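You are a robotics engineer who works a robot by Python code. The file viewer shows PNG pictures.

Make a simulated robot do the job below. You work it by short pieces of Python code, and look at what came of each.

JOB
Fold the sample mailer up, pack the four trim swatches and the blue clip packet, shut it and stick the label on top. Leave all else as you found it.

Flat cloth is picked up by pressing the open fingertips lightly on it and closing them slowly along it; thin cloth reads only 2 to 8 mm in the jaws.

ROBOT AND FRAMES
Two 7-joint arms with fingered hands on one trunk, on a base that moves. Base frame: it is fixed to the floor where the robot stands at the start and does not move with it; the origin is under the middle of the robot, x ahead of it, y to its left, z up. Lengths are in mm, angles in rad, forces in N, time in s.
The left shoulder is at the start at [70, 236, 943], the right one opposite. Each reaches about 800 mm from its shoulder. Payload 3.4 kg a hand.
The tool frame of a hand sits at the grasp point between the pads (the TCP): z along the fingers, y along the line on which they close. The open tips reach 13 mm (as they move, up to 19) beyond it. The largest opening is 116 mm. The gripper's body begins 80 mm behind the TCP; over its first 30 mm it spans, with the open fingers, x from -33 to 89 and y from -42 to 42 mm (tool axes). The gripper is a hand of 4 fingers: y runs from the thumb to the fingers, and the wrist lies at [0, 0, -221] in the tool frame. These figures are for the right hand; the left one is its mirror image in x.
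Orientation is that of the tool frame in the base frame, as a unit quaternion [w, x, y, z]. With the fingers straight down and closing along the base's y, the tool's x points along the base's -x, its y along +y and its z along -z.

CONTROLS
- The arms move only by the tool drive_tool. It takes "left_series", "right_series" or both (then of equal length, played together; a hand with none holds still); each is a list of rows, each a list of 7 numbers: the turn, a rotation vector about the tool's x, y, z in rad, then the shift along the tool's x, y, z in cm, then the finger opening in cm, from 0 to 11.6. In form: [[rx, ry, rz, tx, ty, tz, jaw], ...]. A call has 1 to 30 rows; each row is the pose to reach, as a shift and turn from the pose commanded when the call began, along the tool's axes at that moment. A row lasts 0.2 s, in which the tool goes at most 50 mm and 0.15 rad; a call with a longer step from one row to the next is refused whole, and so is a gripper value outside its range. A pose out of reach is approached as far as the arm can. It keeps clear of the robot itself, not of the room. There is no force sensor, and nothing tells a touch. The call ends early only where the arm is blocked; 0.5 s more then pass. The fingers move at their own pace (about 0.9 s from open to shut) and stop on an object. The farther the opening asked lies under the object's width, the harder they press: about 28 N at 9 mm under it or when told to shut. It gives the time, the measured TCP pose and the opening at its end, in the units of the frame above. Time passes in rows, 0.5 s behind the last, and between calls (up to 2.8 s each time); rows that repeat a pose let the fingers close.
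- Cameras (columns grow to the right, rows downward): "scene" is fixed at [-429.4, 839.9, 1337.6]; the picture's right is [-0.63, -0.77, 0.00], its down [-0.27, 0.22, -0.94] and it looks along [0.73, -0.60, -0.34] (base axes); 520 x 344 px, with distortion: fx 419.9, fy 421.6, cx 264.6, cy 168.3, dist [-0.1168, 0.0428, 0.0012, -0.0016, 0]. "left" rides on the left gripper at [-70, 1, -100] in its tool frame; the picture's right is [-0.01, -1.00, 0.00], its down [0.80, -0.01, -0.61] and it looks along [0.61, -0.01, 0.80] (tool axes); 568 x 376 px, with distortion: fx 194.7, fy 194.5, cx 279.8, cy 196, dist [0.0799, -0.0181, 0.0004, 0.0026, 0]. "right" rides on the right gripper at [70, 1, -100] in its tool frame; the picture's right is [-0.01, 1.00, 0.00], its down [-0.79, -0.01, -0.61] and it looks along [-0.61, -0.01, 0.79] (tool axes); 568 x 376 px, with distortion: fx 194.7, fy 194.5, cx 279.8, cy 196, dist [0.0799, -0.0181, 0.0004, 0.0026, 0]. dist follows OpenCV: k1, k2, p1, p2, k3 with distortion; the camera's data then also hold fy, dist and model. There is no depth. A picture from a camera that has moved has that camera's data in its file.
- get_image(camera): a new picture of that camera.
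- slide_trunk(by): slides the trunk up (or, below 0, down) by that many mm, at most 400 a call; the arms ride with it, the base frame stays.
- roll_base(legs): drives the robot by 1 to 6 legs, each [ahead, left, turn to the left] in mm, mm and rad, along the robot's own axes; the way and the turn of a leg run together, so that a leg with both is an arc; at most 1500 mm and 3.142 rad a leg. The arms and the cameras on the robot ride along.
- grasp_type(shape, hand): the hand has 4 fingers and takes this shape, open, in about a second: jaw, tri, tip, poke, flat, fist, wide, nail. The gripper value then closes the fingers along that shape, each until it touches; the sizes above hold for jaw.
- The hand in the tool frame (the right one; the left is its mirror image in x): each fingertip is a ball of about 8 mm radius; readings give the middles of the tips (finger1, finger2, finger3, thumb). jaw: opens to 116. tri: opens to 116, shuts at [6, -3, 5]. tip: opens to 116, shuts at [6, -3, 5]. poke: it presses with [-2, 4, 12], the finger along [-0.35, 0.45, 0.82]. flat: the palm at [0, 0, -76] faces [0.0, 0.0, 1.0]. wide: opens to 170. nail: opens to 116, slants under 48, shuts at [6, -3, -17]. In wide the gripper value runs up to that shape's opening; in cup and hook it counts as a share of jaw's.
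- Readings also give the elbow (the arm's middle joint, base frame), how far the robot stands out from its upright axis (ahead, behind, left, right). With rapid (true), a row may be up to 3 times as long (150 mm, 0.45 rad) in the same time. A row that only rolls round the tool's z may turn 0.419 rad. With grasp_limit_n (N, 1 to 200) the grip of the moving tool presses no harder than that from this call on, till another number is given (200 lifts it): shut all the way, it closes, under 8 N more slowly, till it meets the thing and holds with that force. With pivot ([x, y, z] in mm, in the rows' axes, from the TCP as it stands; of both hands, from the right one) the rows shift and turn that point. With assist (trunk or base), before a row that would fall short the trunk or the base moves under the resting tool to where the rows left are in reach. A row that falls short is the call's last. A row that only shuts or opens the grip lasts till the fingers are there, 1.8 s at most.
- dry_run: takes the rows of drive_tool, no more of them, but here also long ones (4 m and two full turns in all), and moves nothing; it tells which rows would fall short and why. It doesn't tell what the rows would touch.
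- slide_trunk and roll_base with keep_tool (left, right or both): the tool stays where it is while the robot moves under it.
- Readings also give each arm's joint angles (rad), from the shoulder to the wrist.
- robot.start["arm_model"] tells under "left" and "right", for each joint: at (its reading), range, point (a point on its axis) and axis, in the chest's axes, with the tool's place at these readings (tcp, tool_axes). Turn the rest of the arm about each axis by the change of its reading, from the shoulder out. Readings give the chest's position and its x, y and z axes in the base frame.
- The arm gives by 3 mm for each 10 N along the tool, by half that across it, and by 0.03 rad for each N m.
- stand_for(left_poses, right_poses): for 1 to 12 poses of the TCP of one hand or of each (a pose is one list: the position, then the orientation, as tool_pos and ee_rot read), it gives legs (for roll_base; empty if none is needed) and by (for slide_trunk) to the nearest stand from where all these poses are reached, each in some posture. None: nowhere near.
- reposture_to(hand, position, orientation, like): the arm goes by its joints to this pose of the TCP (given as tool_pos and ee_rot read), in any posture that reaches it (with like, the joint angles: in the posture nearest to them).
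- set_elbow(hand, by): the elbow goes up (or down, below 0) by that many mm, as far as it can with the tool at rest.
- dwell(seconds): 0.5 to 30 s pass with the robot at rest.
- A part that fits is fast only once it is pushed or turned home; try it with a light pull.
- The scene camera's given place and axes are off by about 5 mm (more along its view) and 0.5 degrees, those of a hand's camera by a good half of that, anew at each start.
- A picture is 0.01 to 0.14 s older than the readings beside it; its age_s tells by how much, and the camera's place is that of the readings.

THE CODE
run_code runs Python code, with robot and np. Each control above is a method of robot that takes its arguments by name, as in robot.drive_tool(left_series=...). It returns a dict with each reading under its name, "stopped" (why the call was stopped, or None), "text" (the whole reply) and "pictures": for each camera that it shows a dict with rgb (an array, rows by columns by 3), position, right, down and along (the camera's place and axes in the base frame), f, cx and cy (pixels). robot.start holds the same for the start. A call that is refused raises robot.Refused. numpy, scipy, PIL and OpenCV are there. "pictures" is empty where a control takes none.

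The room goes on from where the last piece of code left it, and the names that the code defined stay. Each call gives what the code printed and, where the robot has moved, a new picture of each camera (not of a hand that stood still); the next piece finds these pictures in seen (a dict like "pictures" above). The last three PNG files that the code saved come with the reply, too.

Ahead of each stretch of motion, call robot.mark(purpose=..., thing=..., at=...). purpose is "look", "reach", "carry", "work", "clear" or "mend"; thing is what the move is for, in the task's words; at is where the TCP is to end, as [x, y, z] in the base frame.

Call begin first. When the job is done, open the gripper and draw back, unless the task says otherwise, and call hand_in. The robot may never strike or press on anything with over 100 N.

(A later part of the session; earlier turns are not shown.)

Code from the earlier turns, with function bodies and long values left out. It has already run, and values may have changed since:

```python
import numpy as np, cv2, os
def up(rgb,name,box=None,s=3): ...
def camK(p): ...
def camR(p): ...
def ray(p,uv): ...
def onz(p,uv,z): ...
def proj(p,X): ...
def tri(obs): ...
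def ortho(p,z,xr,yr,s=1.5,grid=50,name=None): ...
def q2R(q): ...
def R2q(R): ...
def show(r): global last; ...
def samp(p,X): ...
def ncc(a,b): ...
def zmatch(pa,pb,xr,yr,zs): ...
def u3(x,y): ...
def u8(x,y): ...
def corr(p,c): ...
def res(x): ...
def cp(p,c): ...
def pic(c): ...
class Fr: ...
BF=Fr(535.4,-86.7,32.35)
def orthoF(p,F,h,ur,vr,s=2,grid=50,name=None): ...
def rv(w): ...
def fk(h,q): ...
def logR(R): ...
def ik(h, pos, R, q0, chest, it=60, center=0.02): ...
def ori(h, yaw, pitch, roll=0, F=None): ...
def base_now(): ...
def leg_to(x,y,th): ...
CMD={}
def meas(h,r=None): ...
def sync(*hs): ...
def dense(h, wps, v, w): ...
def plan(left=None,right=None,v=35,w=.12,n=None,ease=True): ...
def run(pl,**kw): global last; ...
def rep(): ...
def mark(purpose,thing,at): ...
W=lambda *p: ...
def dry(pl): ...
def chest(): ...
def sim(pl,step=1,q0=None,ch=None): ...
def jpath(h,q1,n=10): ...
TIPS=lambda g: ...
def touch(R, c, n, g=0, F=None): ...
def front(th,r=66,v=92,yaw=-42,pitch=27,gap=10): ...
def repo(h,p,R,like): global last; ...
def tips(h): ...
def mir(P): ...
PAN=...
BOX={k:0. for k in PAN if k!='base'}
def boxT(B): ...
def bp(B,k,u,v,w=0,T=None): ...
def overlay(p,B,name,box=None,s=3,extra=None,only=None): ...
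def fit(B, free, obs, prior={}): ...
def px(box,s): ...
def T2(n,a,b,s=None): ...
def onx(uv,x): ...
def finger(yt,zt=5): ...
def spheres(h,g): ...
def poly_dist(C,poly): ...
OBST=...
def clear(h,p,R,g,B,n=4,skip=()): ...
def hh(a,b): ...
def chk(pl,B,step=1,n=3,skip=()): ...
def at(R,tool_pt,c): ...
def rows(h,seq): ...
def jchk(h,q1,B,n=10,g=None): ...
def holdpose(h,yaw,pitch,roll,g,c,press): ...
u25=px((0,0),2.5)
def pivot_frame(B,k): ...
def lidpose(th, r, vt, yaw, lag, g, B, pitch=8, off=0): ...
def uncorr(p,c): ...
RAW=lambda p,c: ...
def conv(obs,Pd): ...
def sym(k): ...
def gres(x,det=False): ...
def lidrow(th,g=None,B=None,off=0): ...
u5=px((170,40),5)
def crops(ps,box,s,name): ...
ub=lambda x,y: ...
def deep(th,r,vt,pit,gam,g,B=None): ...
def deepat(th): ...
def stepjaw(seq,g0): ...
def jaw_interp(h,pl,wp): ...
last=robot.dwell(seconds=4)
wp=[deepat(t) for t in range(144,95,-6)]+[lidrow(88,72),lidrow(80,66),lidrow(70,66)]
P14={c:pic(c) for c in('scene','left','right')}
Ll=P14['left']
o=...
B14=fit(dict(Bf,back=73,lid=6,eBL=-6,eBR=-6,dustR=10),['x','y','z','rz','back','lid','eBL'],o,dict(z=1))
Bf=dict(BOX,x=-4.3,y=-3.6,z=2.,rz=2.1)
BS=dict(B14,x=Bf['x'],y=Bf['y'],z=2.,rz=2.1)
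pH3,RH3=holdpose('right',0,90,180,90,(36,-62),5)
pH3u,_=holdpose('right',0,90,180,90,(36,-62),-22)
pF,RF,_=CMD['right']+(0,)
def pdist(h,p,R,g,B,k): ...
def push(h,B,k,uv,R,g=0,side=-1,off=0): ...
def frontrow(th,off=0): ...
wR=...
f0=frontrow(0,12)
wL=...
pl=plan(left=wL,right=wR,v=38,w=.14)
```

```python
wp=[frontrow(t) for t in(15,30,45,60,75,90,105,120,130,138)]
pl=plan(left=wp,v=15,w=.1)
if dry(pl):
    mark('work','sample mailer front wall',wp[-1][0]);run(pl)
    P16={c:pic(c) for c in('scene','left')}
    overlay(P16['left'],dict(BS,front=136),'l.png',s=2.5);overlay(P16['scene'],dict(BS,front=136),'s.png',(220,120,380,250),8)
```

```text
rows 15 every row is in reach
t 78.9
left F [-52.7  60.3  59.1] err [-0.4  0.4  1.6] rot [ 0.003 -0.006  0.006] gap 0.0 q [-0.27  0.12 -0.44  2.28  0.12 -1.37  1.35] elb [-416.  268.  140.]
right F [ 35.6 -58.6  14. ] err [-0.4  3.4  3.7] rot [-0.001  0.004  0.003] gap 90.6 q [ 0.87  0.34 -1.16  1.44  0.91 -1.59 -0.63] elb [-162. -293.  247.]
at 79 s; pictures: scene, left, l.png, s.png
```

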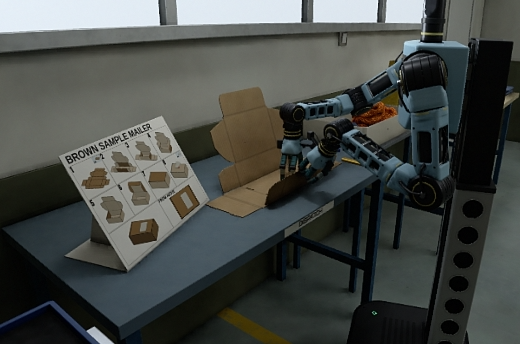

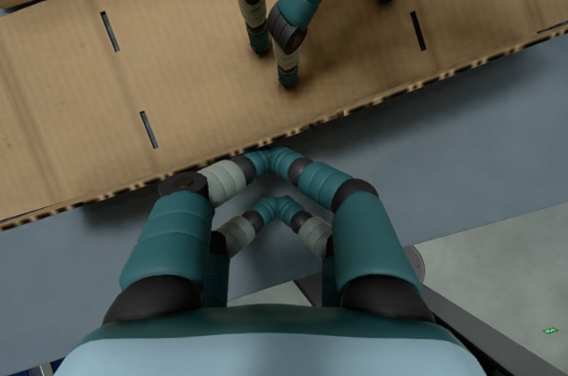

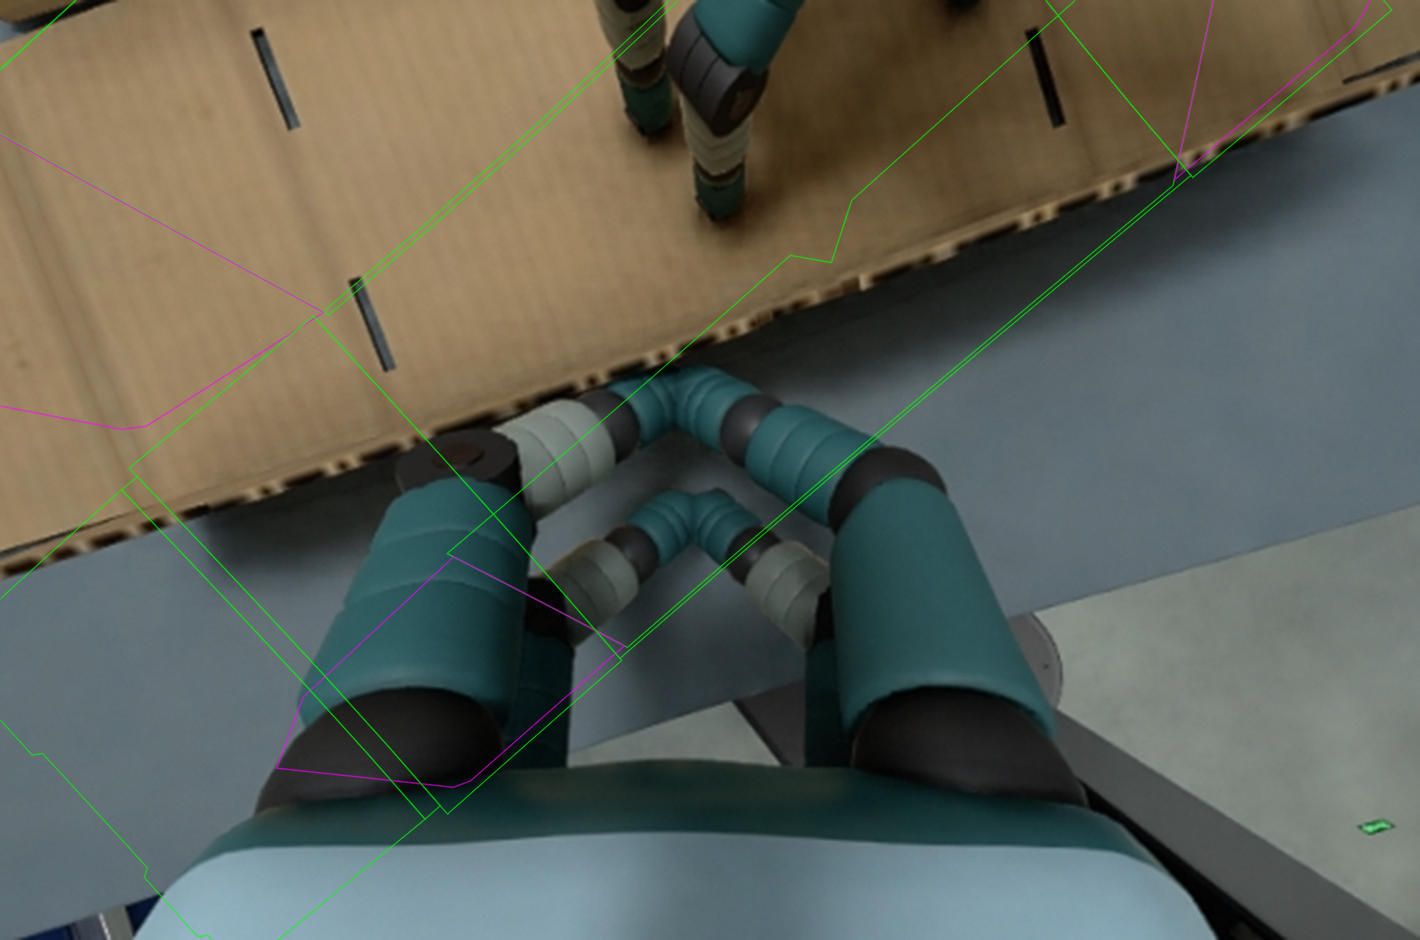

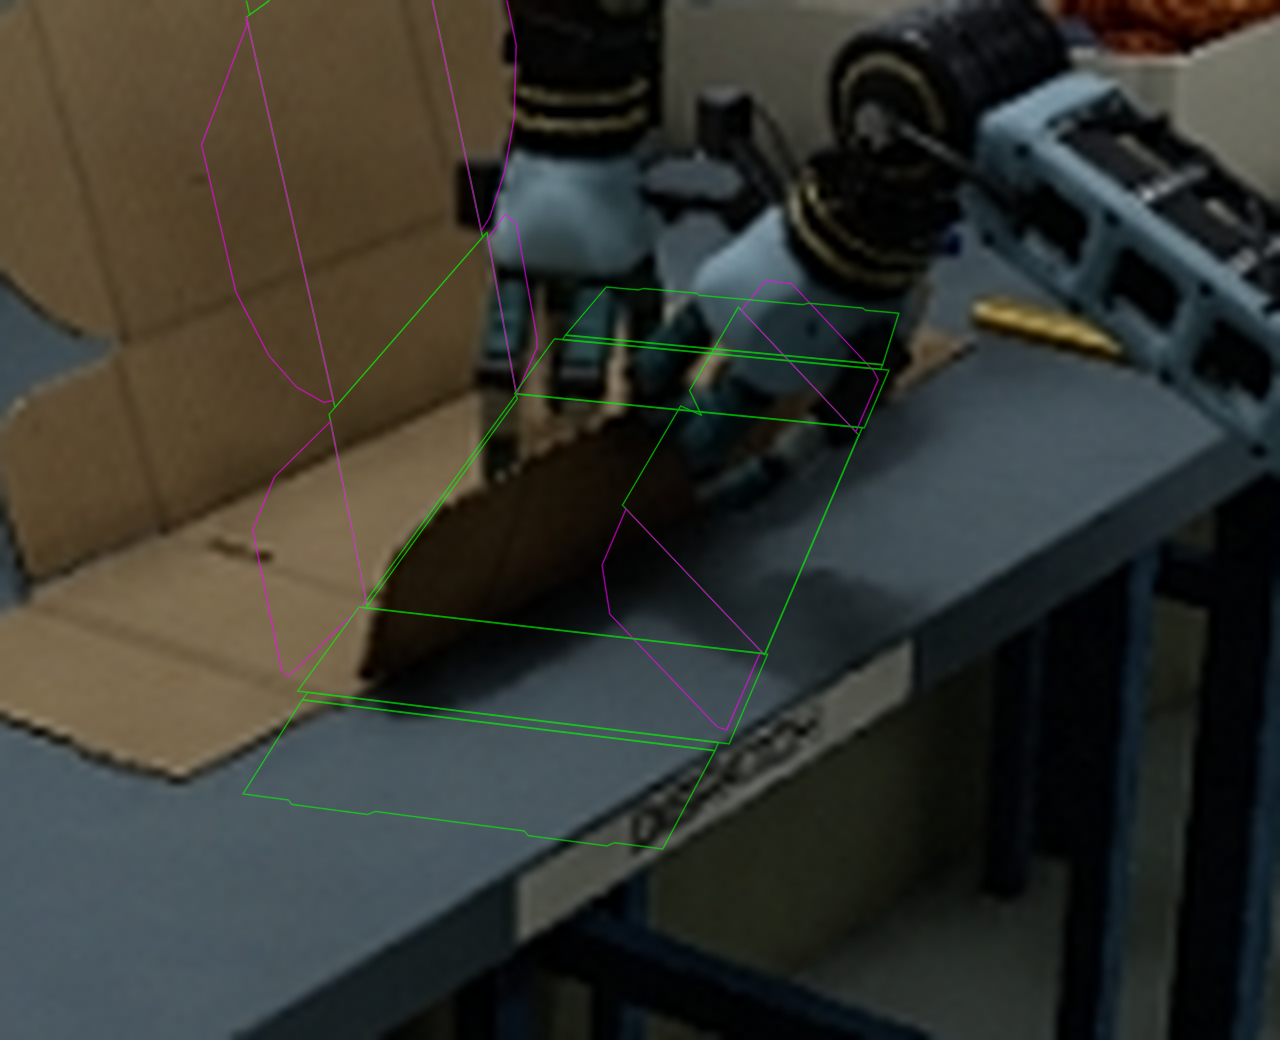

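```python
P16={c:pic(c) for c in('scene','left','right')}
up(P16['scene']['rgb'],'s.png',(40,70,380,290),4.4);up(P16['right']['rgb'],'r.png',s=2.5)
Ll=P16['left']
o=[(Ll,('base',60,124.5),u25(257,31)),(Ll,('base',27,124.5),u25(293,128)),(Ll,('base',-27,124.5),u25(355,279)),(Ll,('base',-60,124.5),u25(390,370)),(Ll,('base',-27,-124.5),u25(1031,30)),(Ll,('base',-60,-124.5),u25(1059,126))]
B16=fit(dict(BS,rz=-22,x=40,front=100),['x','y','z','rz'],o,dict(z=1,x=100,y=100))
overlay(Ll,B16,'l.png',s=2.5)
```

```text
{'x': 58.1, 'y': -15.8, 'z': 2.9, 'rz': -19.3} res [0.2 0.5 0.6 0.2 0.2 0.3]
at 79 s; pictures: s.png, r.png, l.png
```

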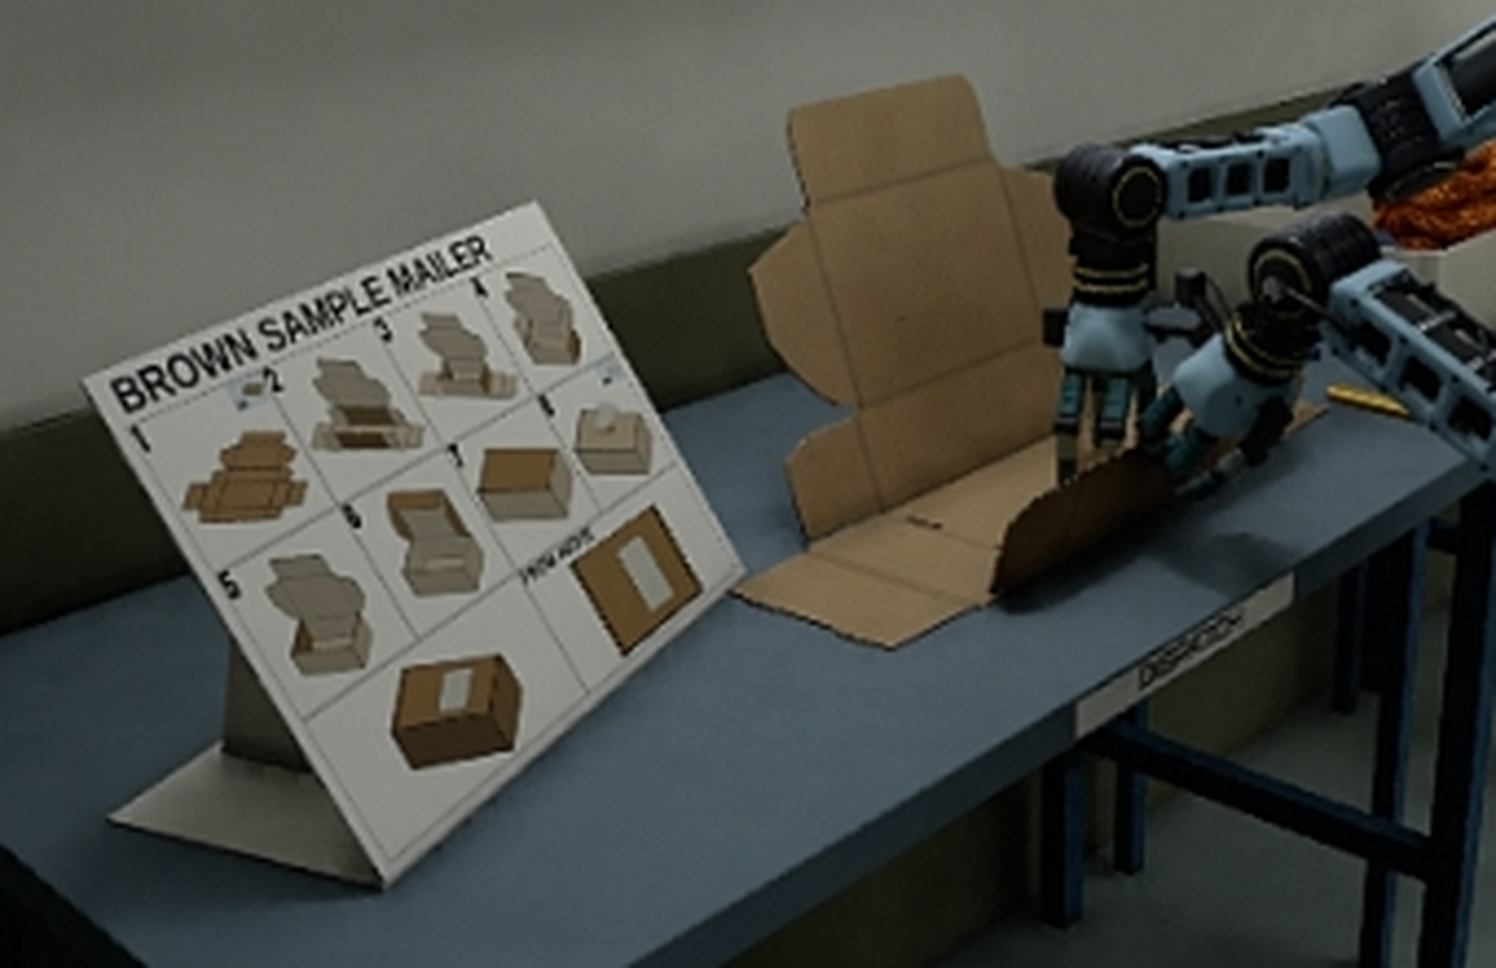

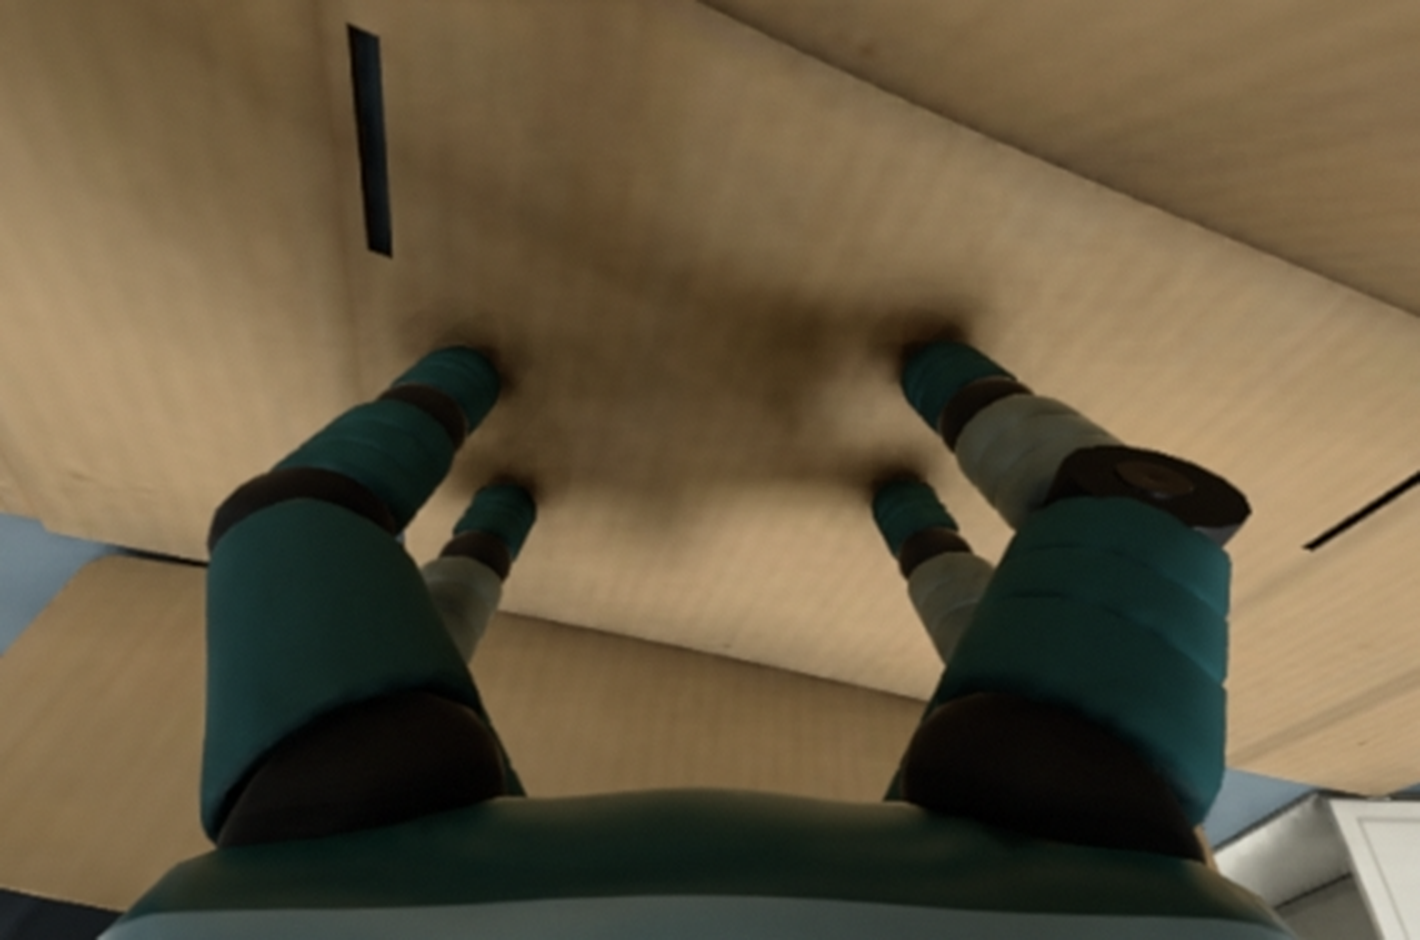

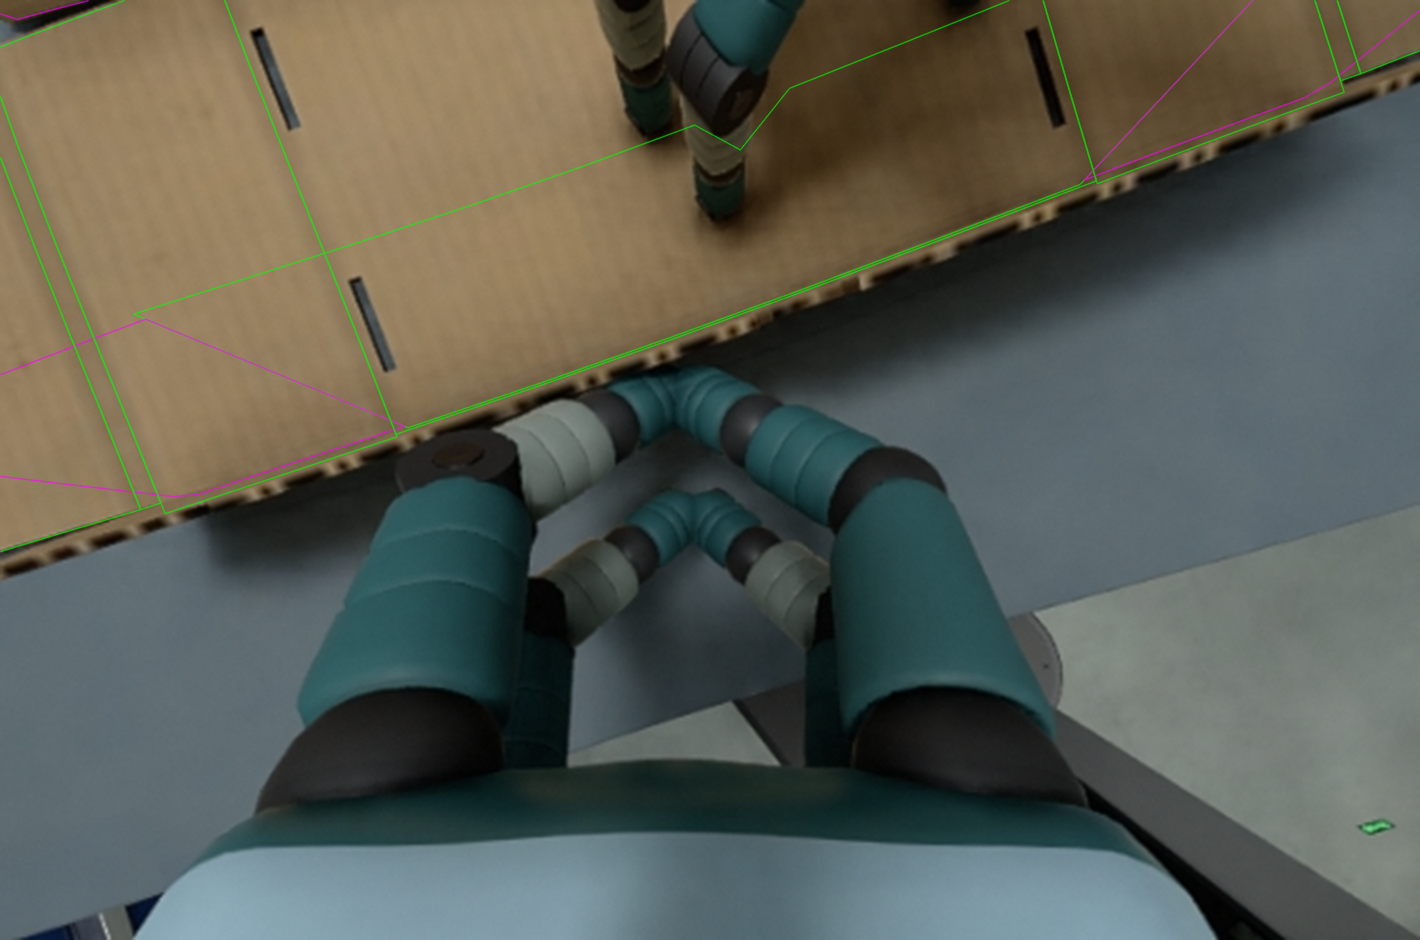

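```python
u44=px((40,70),4.4);S=P16['scene']
C0=[onz(S,u3(*q),801.5) for q in[(367,830),(679,622),(207,765)]];C1=[onz(S,u44(*q),801.5) for q in[(385,889),(747,577),(107,820)]]
for a,b in zip(C0,C1): print(a.round(),b.round(),(b-a).round(),'F',BF.l(a).round(),BF.l(b).round())
ang=lambda a,b:np.degrees(np.arctan2(*(b-a)[1::-1]))
print(ang(*C0[:2]),ang(*C1[:2]))
print(last['right_fingertips'],tips('right'));print(last['text'][-700:])
o=[(S,('eFL',-147,205),u44(1003,537)),(S,('eFL',-158,180),u44(1025,508)),(S,('tuck',399,110),u44(793,111)),(S,('tuck',399,-110),u44(964,76)),(S,('lid',165,119),u44(858,408)),(S,('eBL',147,205),u44(786,463)),(S,('lid',324,119),u44(806,210)),(S,('inL',-76,302),u44(888,648)),(S,('inL',76,302),u44(735,594))]
B16=fit(dict(B16,front=65,z=2),['front','back','lid','eFL'],o,dict(eFL=5))
```

```text
[382. 596. 802.] [393. 579. 802.] [ 11. -17.   0.] F [235. 659.  -0.] [236. 639.  -0.]
[538. 205. 802.] [609. 220. 802.] [71. 14.  0.] F [159. 245.  -0.] [226. 219.  -0.]
[553. 666. 802.] [554. 678. 802.] [ 1. 11.  0.] F [418. 627.  -0.] [425. 636.  -0.]
-68.17879154499428 -58.90755611173288
[[18.9, 52.6, 4.1], [-19.4, 53.0, 4.5], [-19.1, -52.9, 3.8], [19.2, -53.3, 4.7]] [[  16.5   -6.1    9.9]
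 [  54.8   -5.6    9.4]
 [  54.8 -111.5   10.2]
 [  16.5 -112.     9.4]]
368, 1.349]
left_elbow: [40.7, -82.9, 942.0]
right_tool_pos: [596.8, -117.2, 816.0]
right_ee_rot: [-0.002, -0.28, 0.96, -0.001]
right_finger_gap: 90.6
right_shape: jaw
right_fingertips: [[18.9, 52.6, 4.1], [-19.4, 53.0, 4.5], [-19.1, -52.9, 3.8], [19.2, -53.3, 4.7]]
right_joint angles: [0.866, 0.344, -1.162, 1.438, 0.906, -1.593, -0.632]
right_elbow: [554.8, -420.8, 1048.6]
left joints allow a turn about the tool's z of: [6.283, -0.524]
trunk travel left (down, up): [-719.0, 221.0]
robot x, y, heading: [158.5, -314.7, 0.556]
stands out: [526.0, 263.0, 322.0, 377.0]
chest position: [158.5, -310.0, 1212.5]
chest axes: [[0.8485, 0.5292, -0.001], [-0.5292, 0.8485, -0.0006], [0.0005, 0.001, 1.0]]
{'front': 78.6, 'back': 68.0, 'lid': 3.5, 'eFL': -0.8} res [4.  3.2 1.4 0.9 0.3 1.3 1.  0.8 1.8]
at 79 s; pictures: none, as the robot has not moved
```

```python
def rebase(B):
    # make the box's own place the working frame
    global BF,OBST
    old=BF;o=old.w([B['x'],B['y'],0]);BF=Fr(o[0],o[1],old.a+B['rz'])
    OBST={k:([BF.l(old.w([*q,0]))[:2] for q in P_],z0,z1) for k,(P_,z0,z1) in OBST.items()}
    print('frame',BF.o.round(1),round(BF.a,1));return dict(B,x=0.,y=0.,rz=0.)
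BS=rebase(dict(B16,z=2.,back=74,lid=1))
print(BF.l(meas('left')[0]),tips('left'),tips('right'))
for f in(60,70,80): print(f,clear('left',*meas('left'),0,dict(BS,front=f),2))
def frontrow(th,off=0,v=45):
    R=ori('left',np.interp(th,[0,90,140],[-22,-25,-35]),np.interp(th,[0,30,90,140],[45,42,40,55]))
    return push('left',dict(BS,front=th),'front',(-82-64,v),R,0,-1,off)
pH4,RH4=holdpose('right',0,90,180,90,(36,-50),0)
for th in(30,45,60,90,110,125,138):
    a=frontrow(th);print(th,BF.l(a[0]).round(),clear('left',*a,dict(BS,front=th),3),hh(a,(pH4,RH4,90)))
```

```text
frame [592.9 -69.  802. ] 13.0
[-129.7197615   35.0831653   59.1      ] [[-109.7   35.6   65.9]
 [-140.6   43.9   44.9]
 [-144.3   34.    45.1]
 [-114.5   27.3   67.9]] [[ -42.4   -4.6    9.9]
 [  -6.5    8.5    9.4]
 [  28.6  -91.4   10.2]
 [  -7.4 -104.5    9.4]]
60 [(-7, 'front', 'disc-'), (36, 'table', 'tipb-')]
70 [(-6, 'front', 'tipc+'), (36, 'table', 'tipb-')]
80 [(7, 'front', 'tipc+'), (36, 'table', 'tipb-')]
30 [-166.   48.    2.] [(-9, 'table', 'disb+'), (0, 'front', 'midc+'), (28, 'eFL', 'knuc+')] (151, 'tipc-', 'cam')
45 [-156.   47.   24.] [(-2, 'table', 'tipb+'), (0, 'front', 'midc+'), (30, 'eFL', 'knuc+')] (132, 'tipc-', 'cam')
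60 [-141.   46.   40.] [(0, 'front', 'midc+'), (14, 'table', 'tipb+'), (32, 'eFL', 'knuc+')] (114, 'tipc-', 'cam')
90 [-109.   46.   53.] [(0, 'front', 'tipc+'), (28, 'table', 'tipb+'), (36, 'eFL', 'knuc+')] (88, 'tipc-', 'cam')
110 [-88.  47.  55.] [(0, 'front', 'tipc+'), (30, 'base', 'tipb+'), (30, 'table', 'tipb+')] (73, 'tipc+', 'knuc+')
125 [-70.  47.  53.] [(0, 'front', 'tipc+'), (28, 'base', 'tipb+'), (30, 'table', 'tipb+')] (57, 'tipc+', 'knuc+')
138 [-48.  42.  54.] [(0, 'front', 'tipc+'), (29, 'base', 'tipb+'), (31, 'table', 'tipb+')] (35, 'tipc+', 'knuc+')
at 79 s; pictures: none, as the robot has not moved
```

```python
sync()
a=frontrow(48,v=40);pR0,RR0=CMD['right'];pu,_=holdpose('right',0,90,180,90,(36,-50),-8)
plL=plan(left=[a],v=10,w=.1);n=len(plL['left'])
plR=plan(right=[(pR0+[0,0,12],RR0,90,8),(pu+[0,0,5],RH4,90,18),(pu,RH4,90,6)],w=.1)
pl={'left':plL['left']+[plL['left'][-1]]*len(plR['right']),'right':[(pR0,RR0,90)]*n+plR['right']}
mark('mend','sample mailer base, to hold it down again',pu);run(pl);print(tips('right'));sync('right')
pP,_=holdpose('right',0,90,180,90,(36,-50),7)
run(plan(right=[(pP,RH4,90)],n=4));print(tips('right'),last['right_fingertips'])
P17={c:pic(c) for c in('scene','left','right')}
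overlay(P17['left'],dict(BS,front=48),'l.png',s=2.5);overlay(P17['right'],dict(BS,front=48),'r.png',s=2.5)
```

```text
t 82.7
left F [-152.2   40.2   24.1] err [ 0.9 -1.5 -3.1] rot [0.    0.005 0.002] gap 0.0 q [-0.5   0.28 -0.34  2.25  0.36 -0.89  1.18] elb [-607.  136.  164.]
right F [ 37.2 -53.1  20.2] err [ 1.2 -3.1 -3.1] rot [0.005 0.006 0.001] gap 88.6 q [ 0.89  0.3  -1.08  1.28  0.89 -1.59 -0.44] elb [-111. -322.  253.]
[[  17.7   -0.7   15.8]
 [  56.5   -0.    15.8]
 [  56.4 -105.9   16. ]
 [  18.5 -106.3   15.2]]
t 84.1
left F [-152.8   39.2   25.4] err [ 0.3 -2.5 -1.8] rot [0.    0.005 0.002] gap 0.0 q [-0.49  0.28 -0.34  2.25  0.36 -0.89  1.18] elb [-608.  136.  166.]
right F [ 35.3 -49.7  13.4] err [-0.7  0.3  5.1] rot [-0.002  0.    -0.005] gap 90.0 q [ 0.89  0.28 -1.09  1.25  0.88 -1.57 -0.44] elb [-113. -316.  250.]
[[  16.5    2.9    8.3]
 [  55.     3.2    8.8]
 [  54.  -104.2    8.8]
 [  16.3 -103.3    9.5]] [[19.1, 52.5, 5.0], [-19.4, 53.0, 4.5], [-18.9, -54.4, 4.7], [18.8, -53.7, 4.0]]
at 84 s; pictures: scene, right, left, l.png, r.png
```

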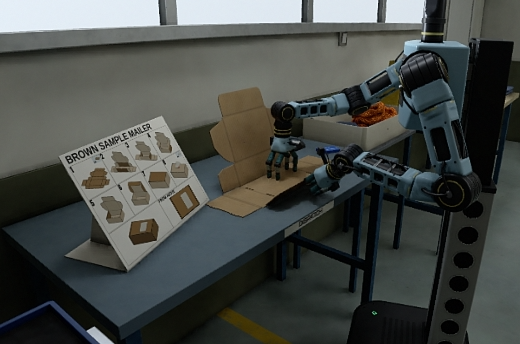

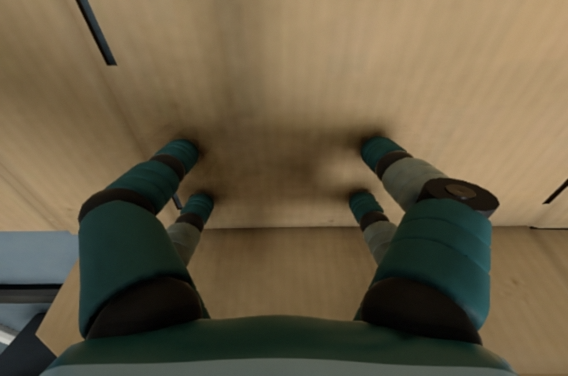

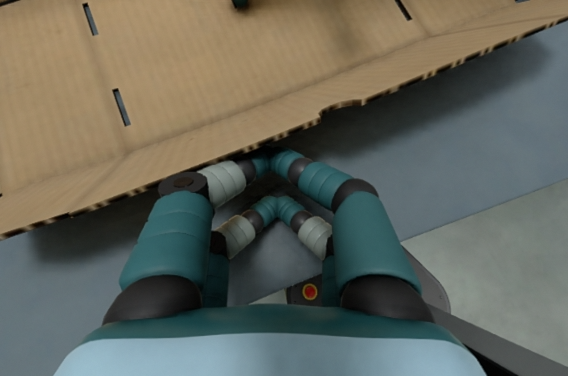

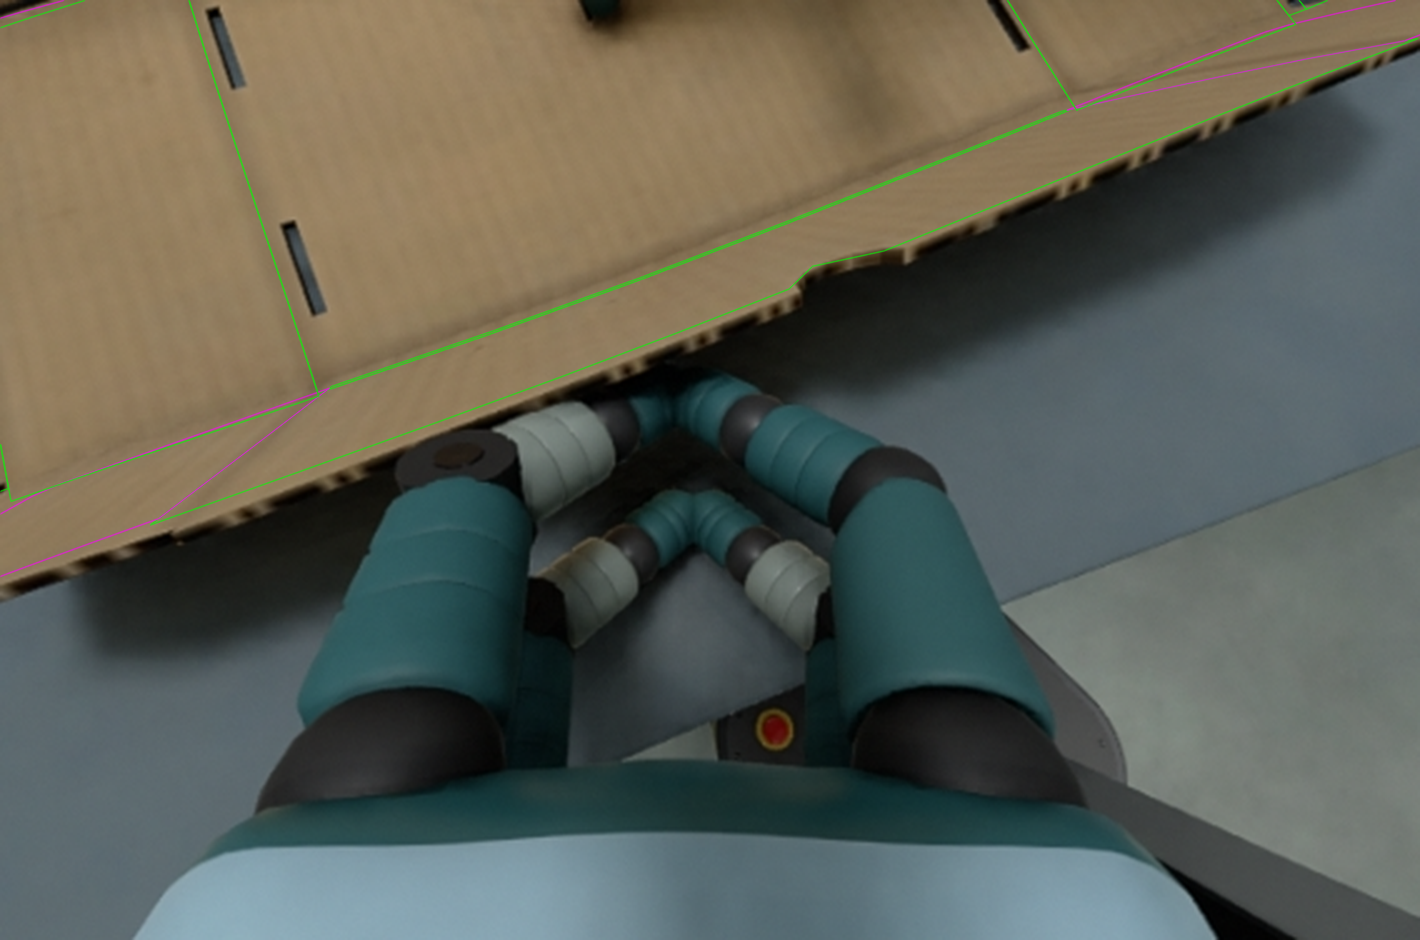

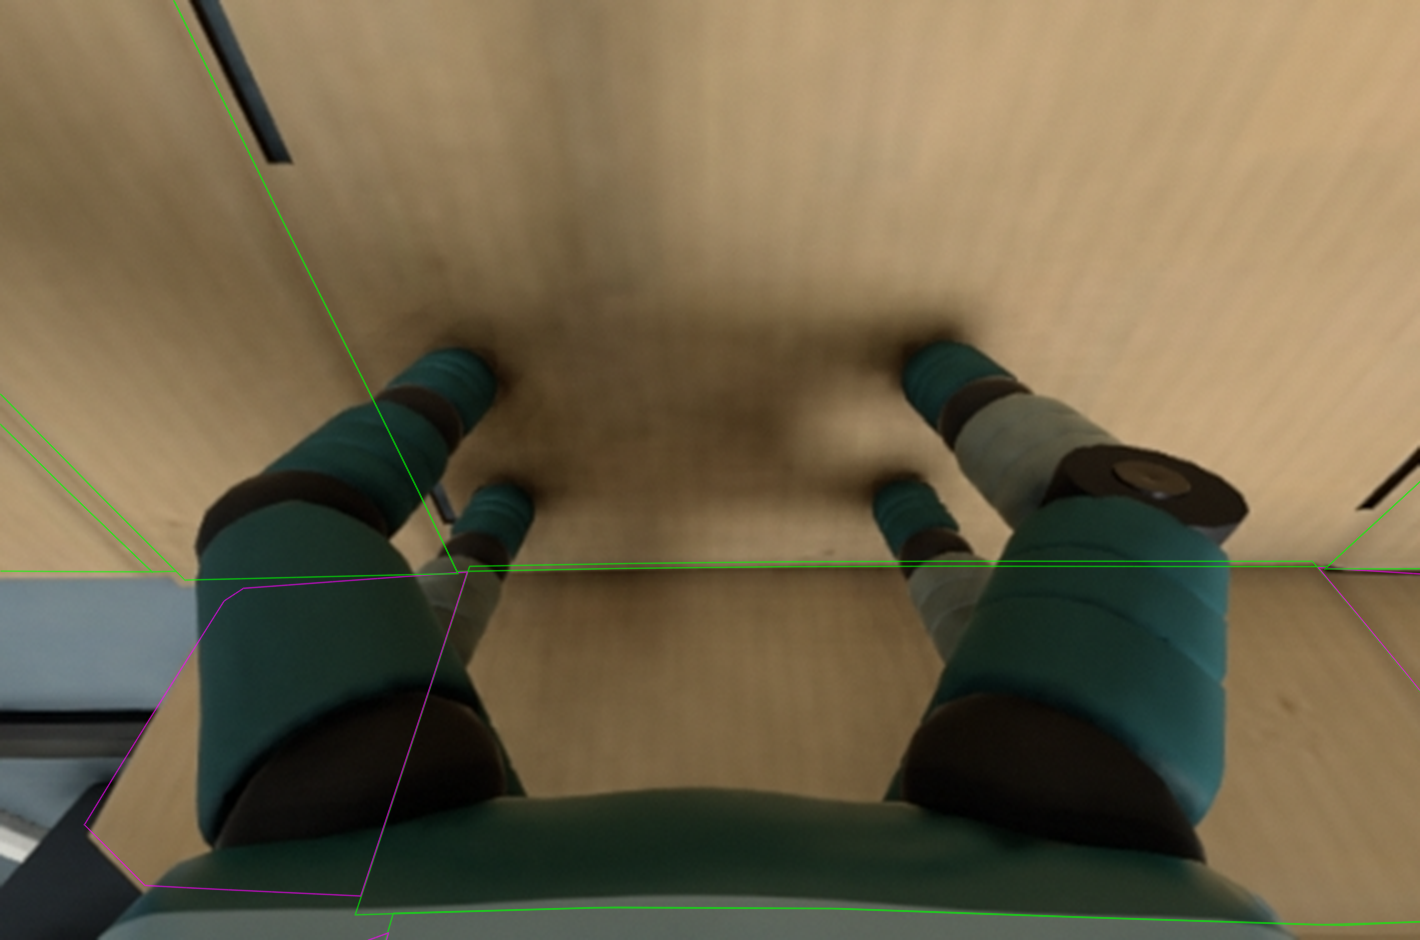

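```python
wp=[frontrow(t,v=40) for t in(60,72,84,96)]
mark('work','sample mailer front wall',wp[-1][0]);run(plan(left=wp,v=13,w=.1))
P18={c:pic(c) for c in('scene','left','right')}
overlay(P18['left'],dict(BS,front=96),'l.png',s=2.5);overlay(P18['right'],dict(BS,front=96),'r.png',s=2.5)
```

```text
t 86.0
left F [-102.2   37.8   53.2] err [ 0.6 -3.5 -1.4] rot [-0.003  0.005 -0.005] gap 0.0 q [-0.26  0.23 -0.36  2.18  0.42 -1.06  1.19] elb [-549.  143.  144.]
right F [ 35.8 -49.5  13.4] err [-0.2  0.5  5.1] rot [-0.002  0.004 -0.007] gap 89.8 q [ 0.89  0.28 -1.09  1.24  0.88 -1.58 -0.44] elb [-113. -314.  253.]
at 86 s; pictures: scene, left, l.png, r.png
```

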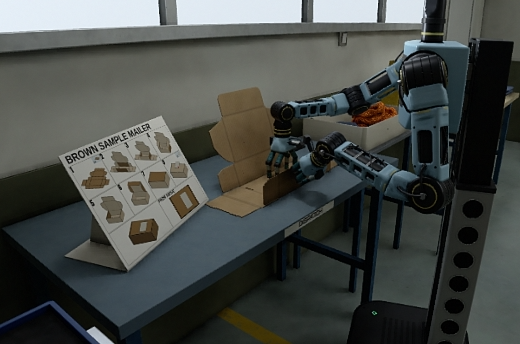

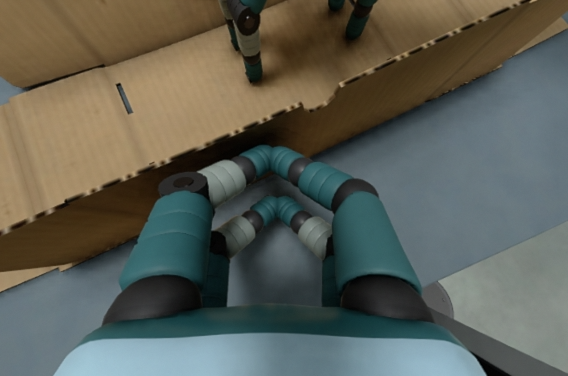

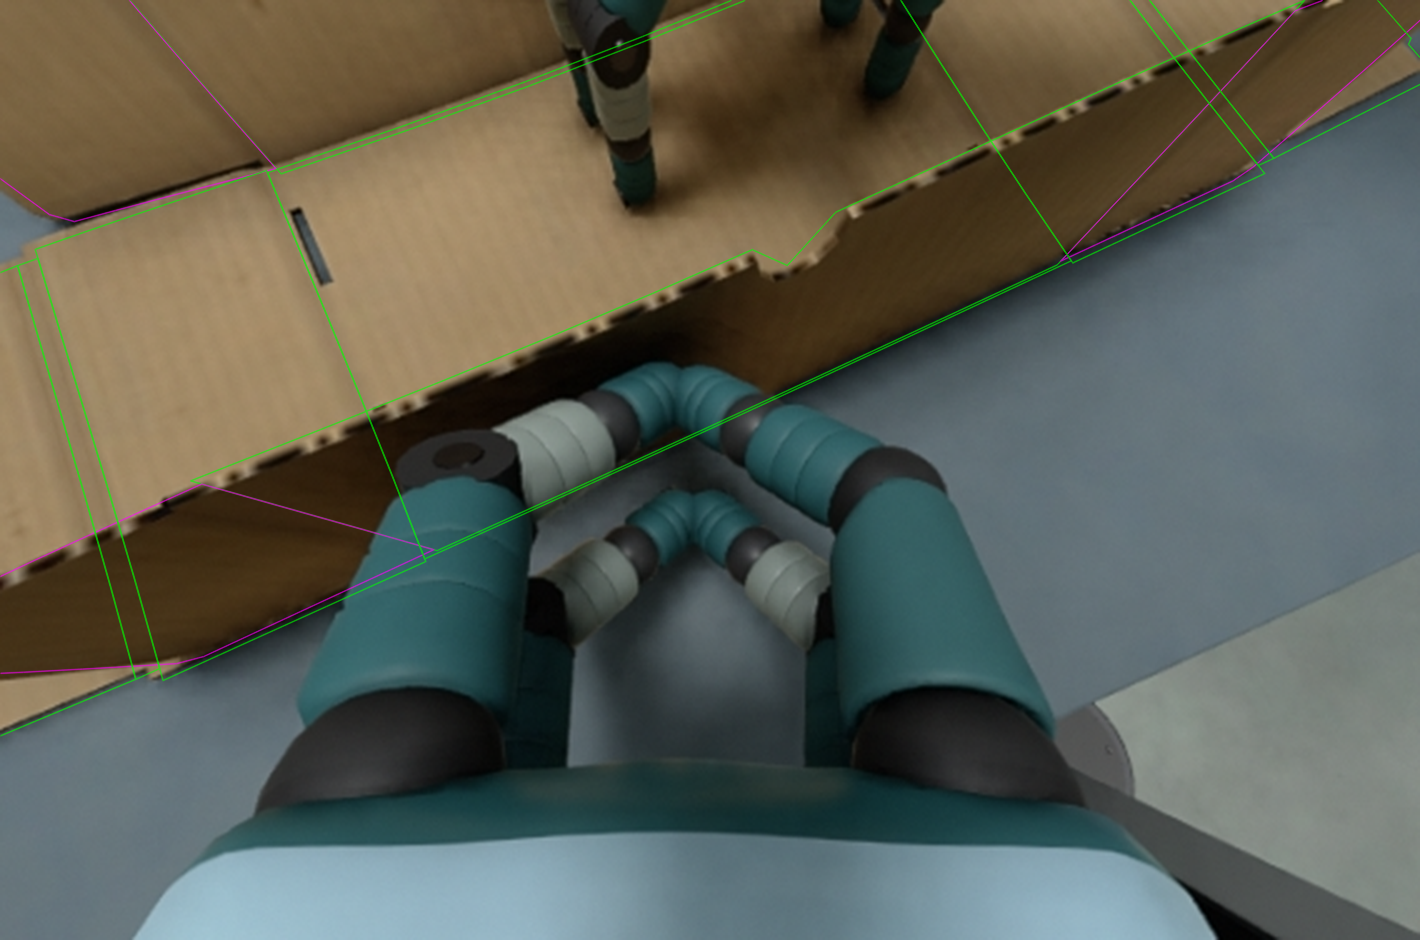

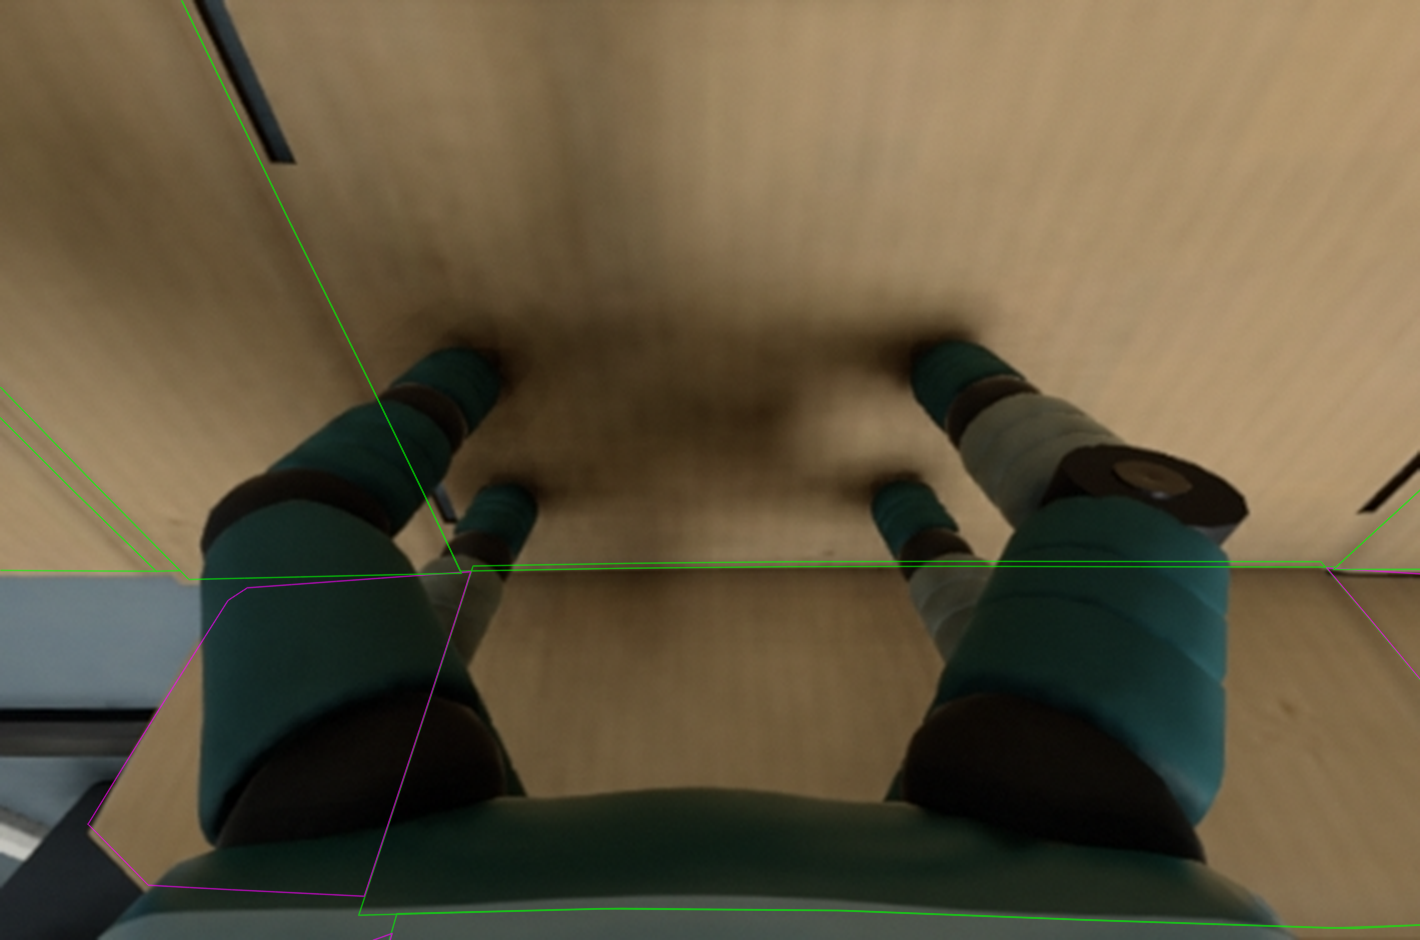

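```python
wp=[frontrow(t,v=43) for t in(108,120,130,139)]
mark('work','sample mailer front wall',wp[-1][0]);run(plan(left=wp,v=13,w=.1))
Pa=pic('left');overlay(Pa,dict(BS,front=138),'a.png',s=2.5)
last=robot.dwell(seconds=8);rep()
wp=[frontrow(t,v=43) for t in(125,110,95,80)]+[frontrow(70,8,v=48)]
mark('clear','sample mailer front wall',wp[-1][0]);run(plan(left=wp,v=20,w=.12))
P19={c:pic(c) for c in('scene','left','right')}
overlay(P19['left'],dict(BS,front=85),'l.png',s=2.5);overlay(P19['scene'],dict(BS,front=85),'s.png',(190,80,380,250),6)
```

```text
t 87.8
left F [-46.7  39.   52.6] err [-0.3 -0.9 -1.5] rot [-0.004  0.003 -0.008] gap 0.0 q [ 0.14  0.16 -0.44  1.91  0.47 -1.4   1.17] elb [-442.  159.  147.]
right F [ 35.1 -48.6  13.3] err [-0.9  1.4  5. ] rot [-0.    -0.002 -0.005] gap 83.5 q [ 0.89  0.28 -1.09  1.25  0.88 -1.58 -0.43] elb [-112. -315.  254.]
t 95.8
left F [-46.3  38.7  52.6] err [ 0.2 -1.2 -1.5] rot [-0.005  0.001 -0.008] gap 0.0 q [ 0.14  0.16 -0.44  1.91  0.47 -1.4   1.17] elb [-442.  159.  147.]
right F [ 35.4 -49.   13.1] err [-0.6  1.   4.8] rot [-0.    -0.004 -0.003] gap 87.0 q [ 0.89  0.28 -1.09  1.25  0.87 -1.57 -0.43] elb [-116. -319.  252.]
t 97.7
left F [-137.6   48.    40.4] err [ 0.5 -1.  -3.1] rot [-0.005  0.004 -0.006] gap 0.0 q [-0.43  0.29 -0.32  2.26  0.43 -0.95  1.17] elb [-591.  144.  161.]
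right F [ 35.4 -49.   13.1] err [-0.6  1.   4.8] rot [-0.    -0.004 -0.003] gap 87.4 q [ 0.89  0.28 -1.09  1.25  0.87 -1.57 -0.43] elb [-110. -318.  253.]
at 98 s; pictures: scene, left, a.png, l.png, s.png
```

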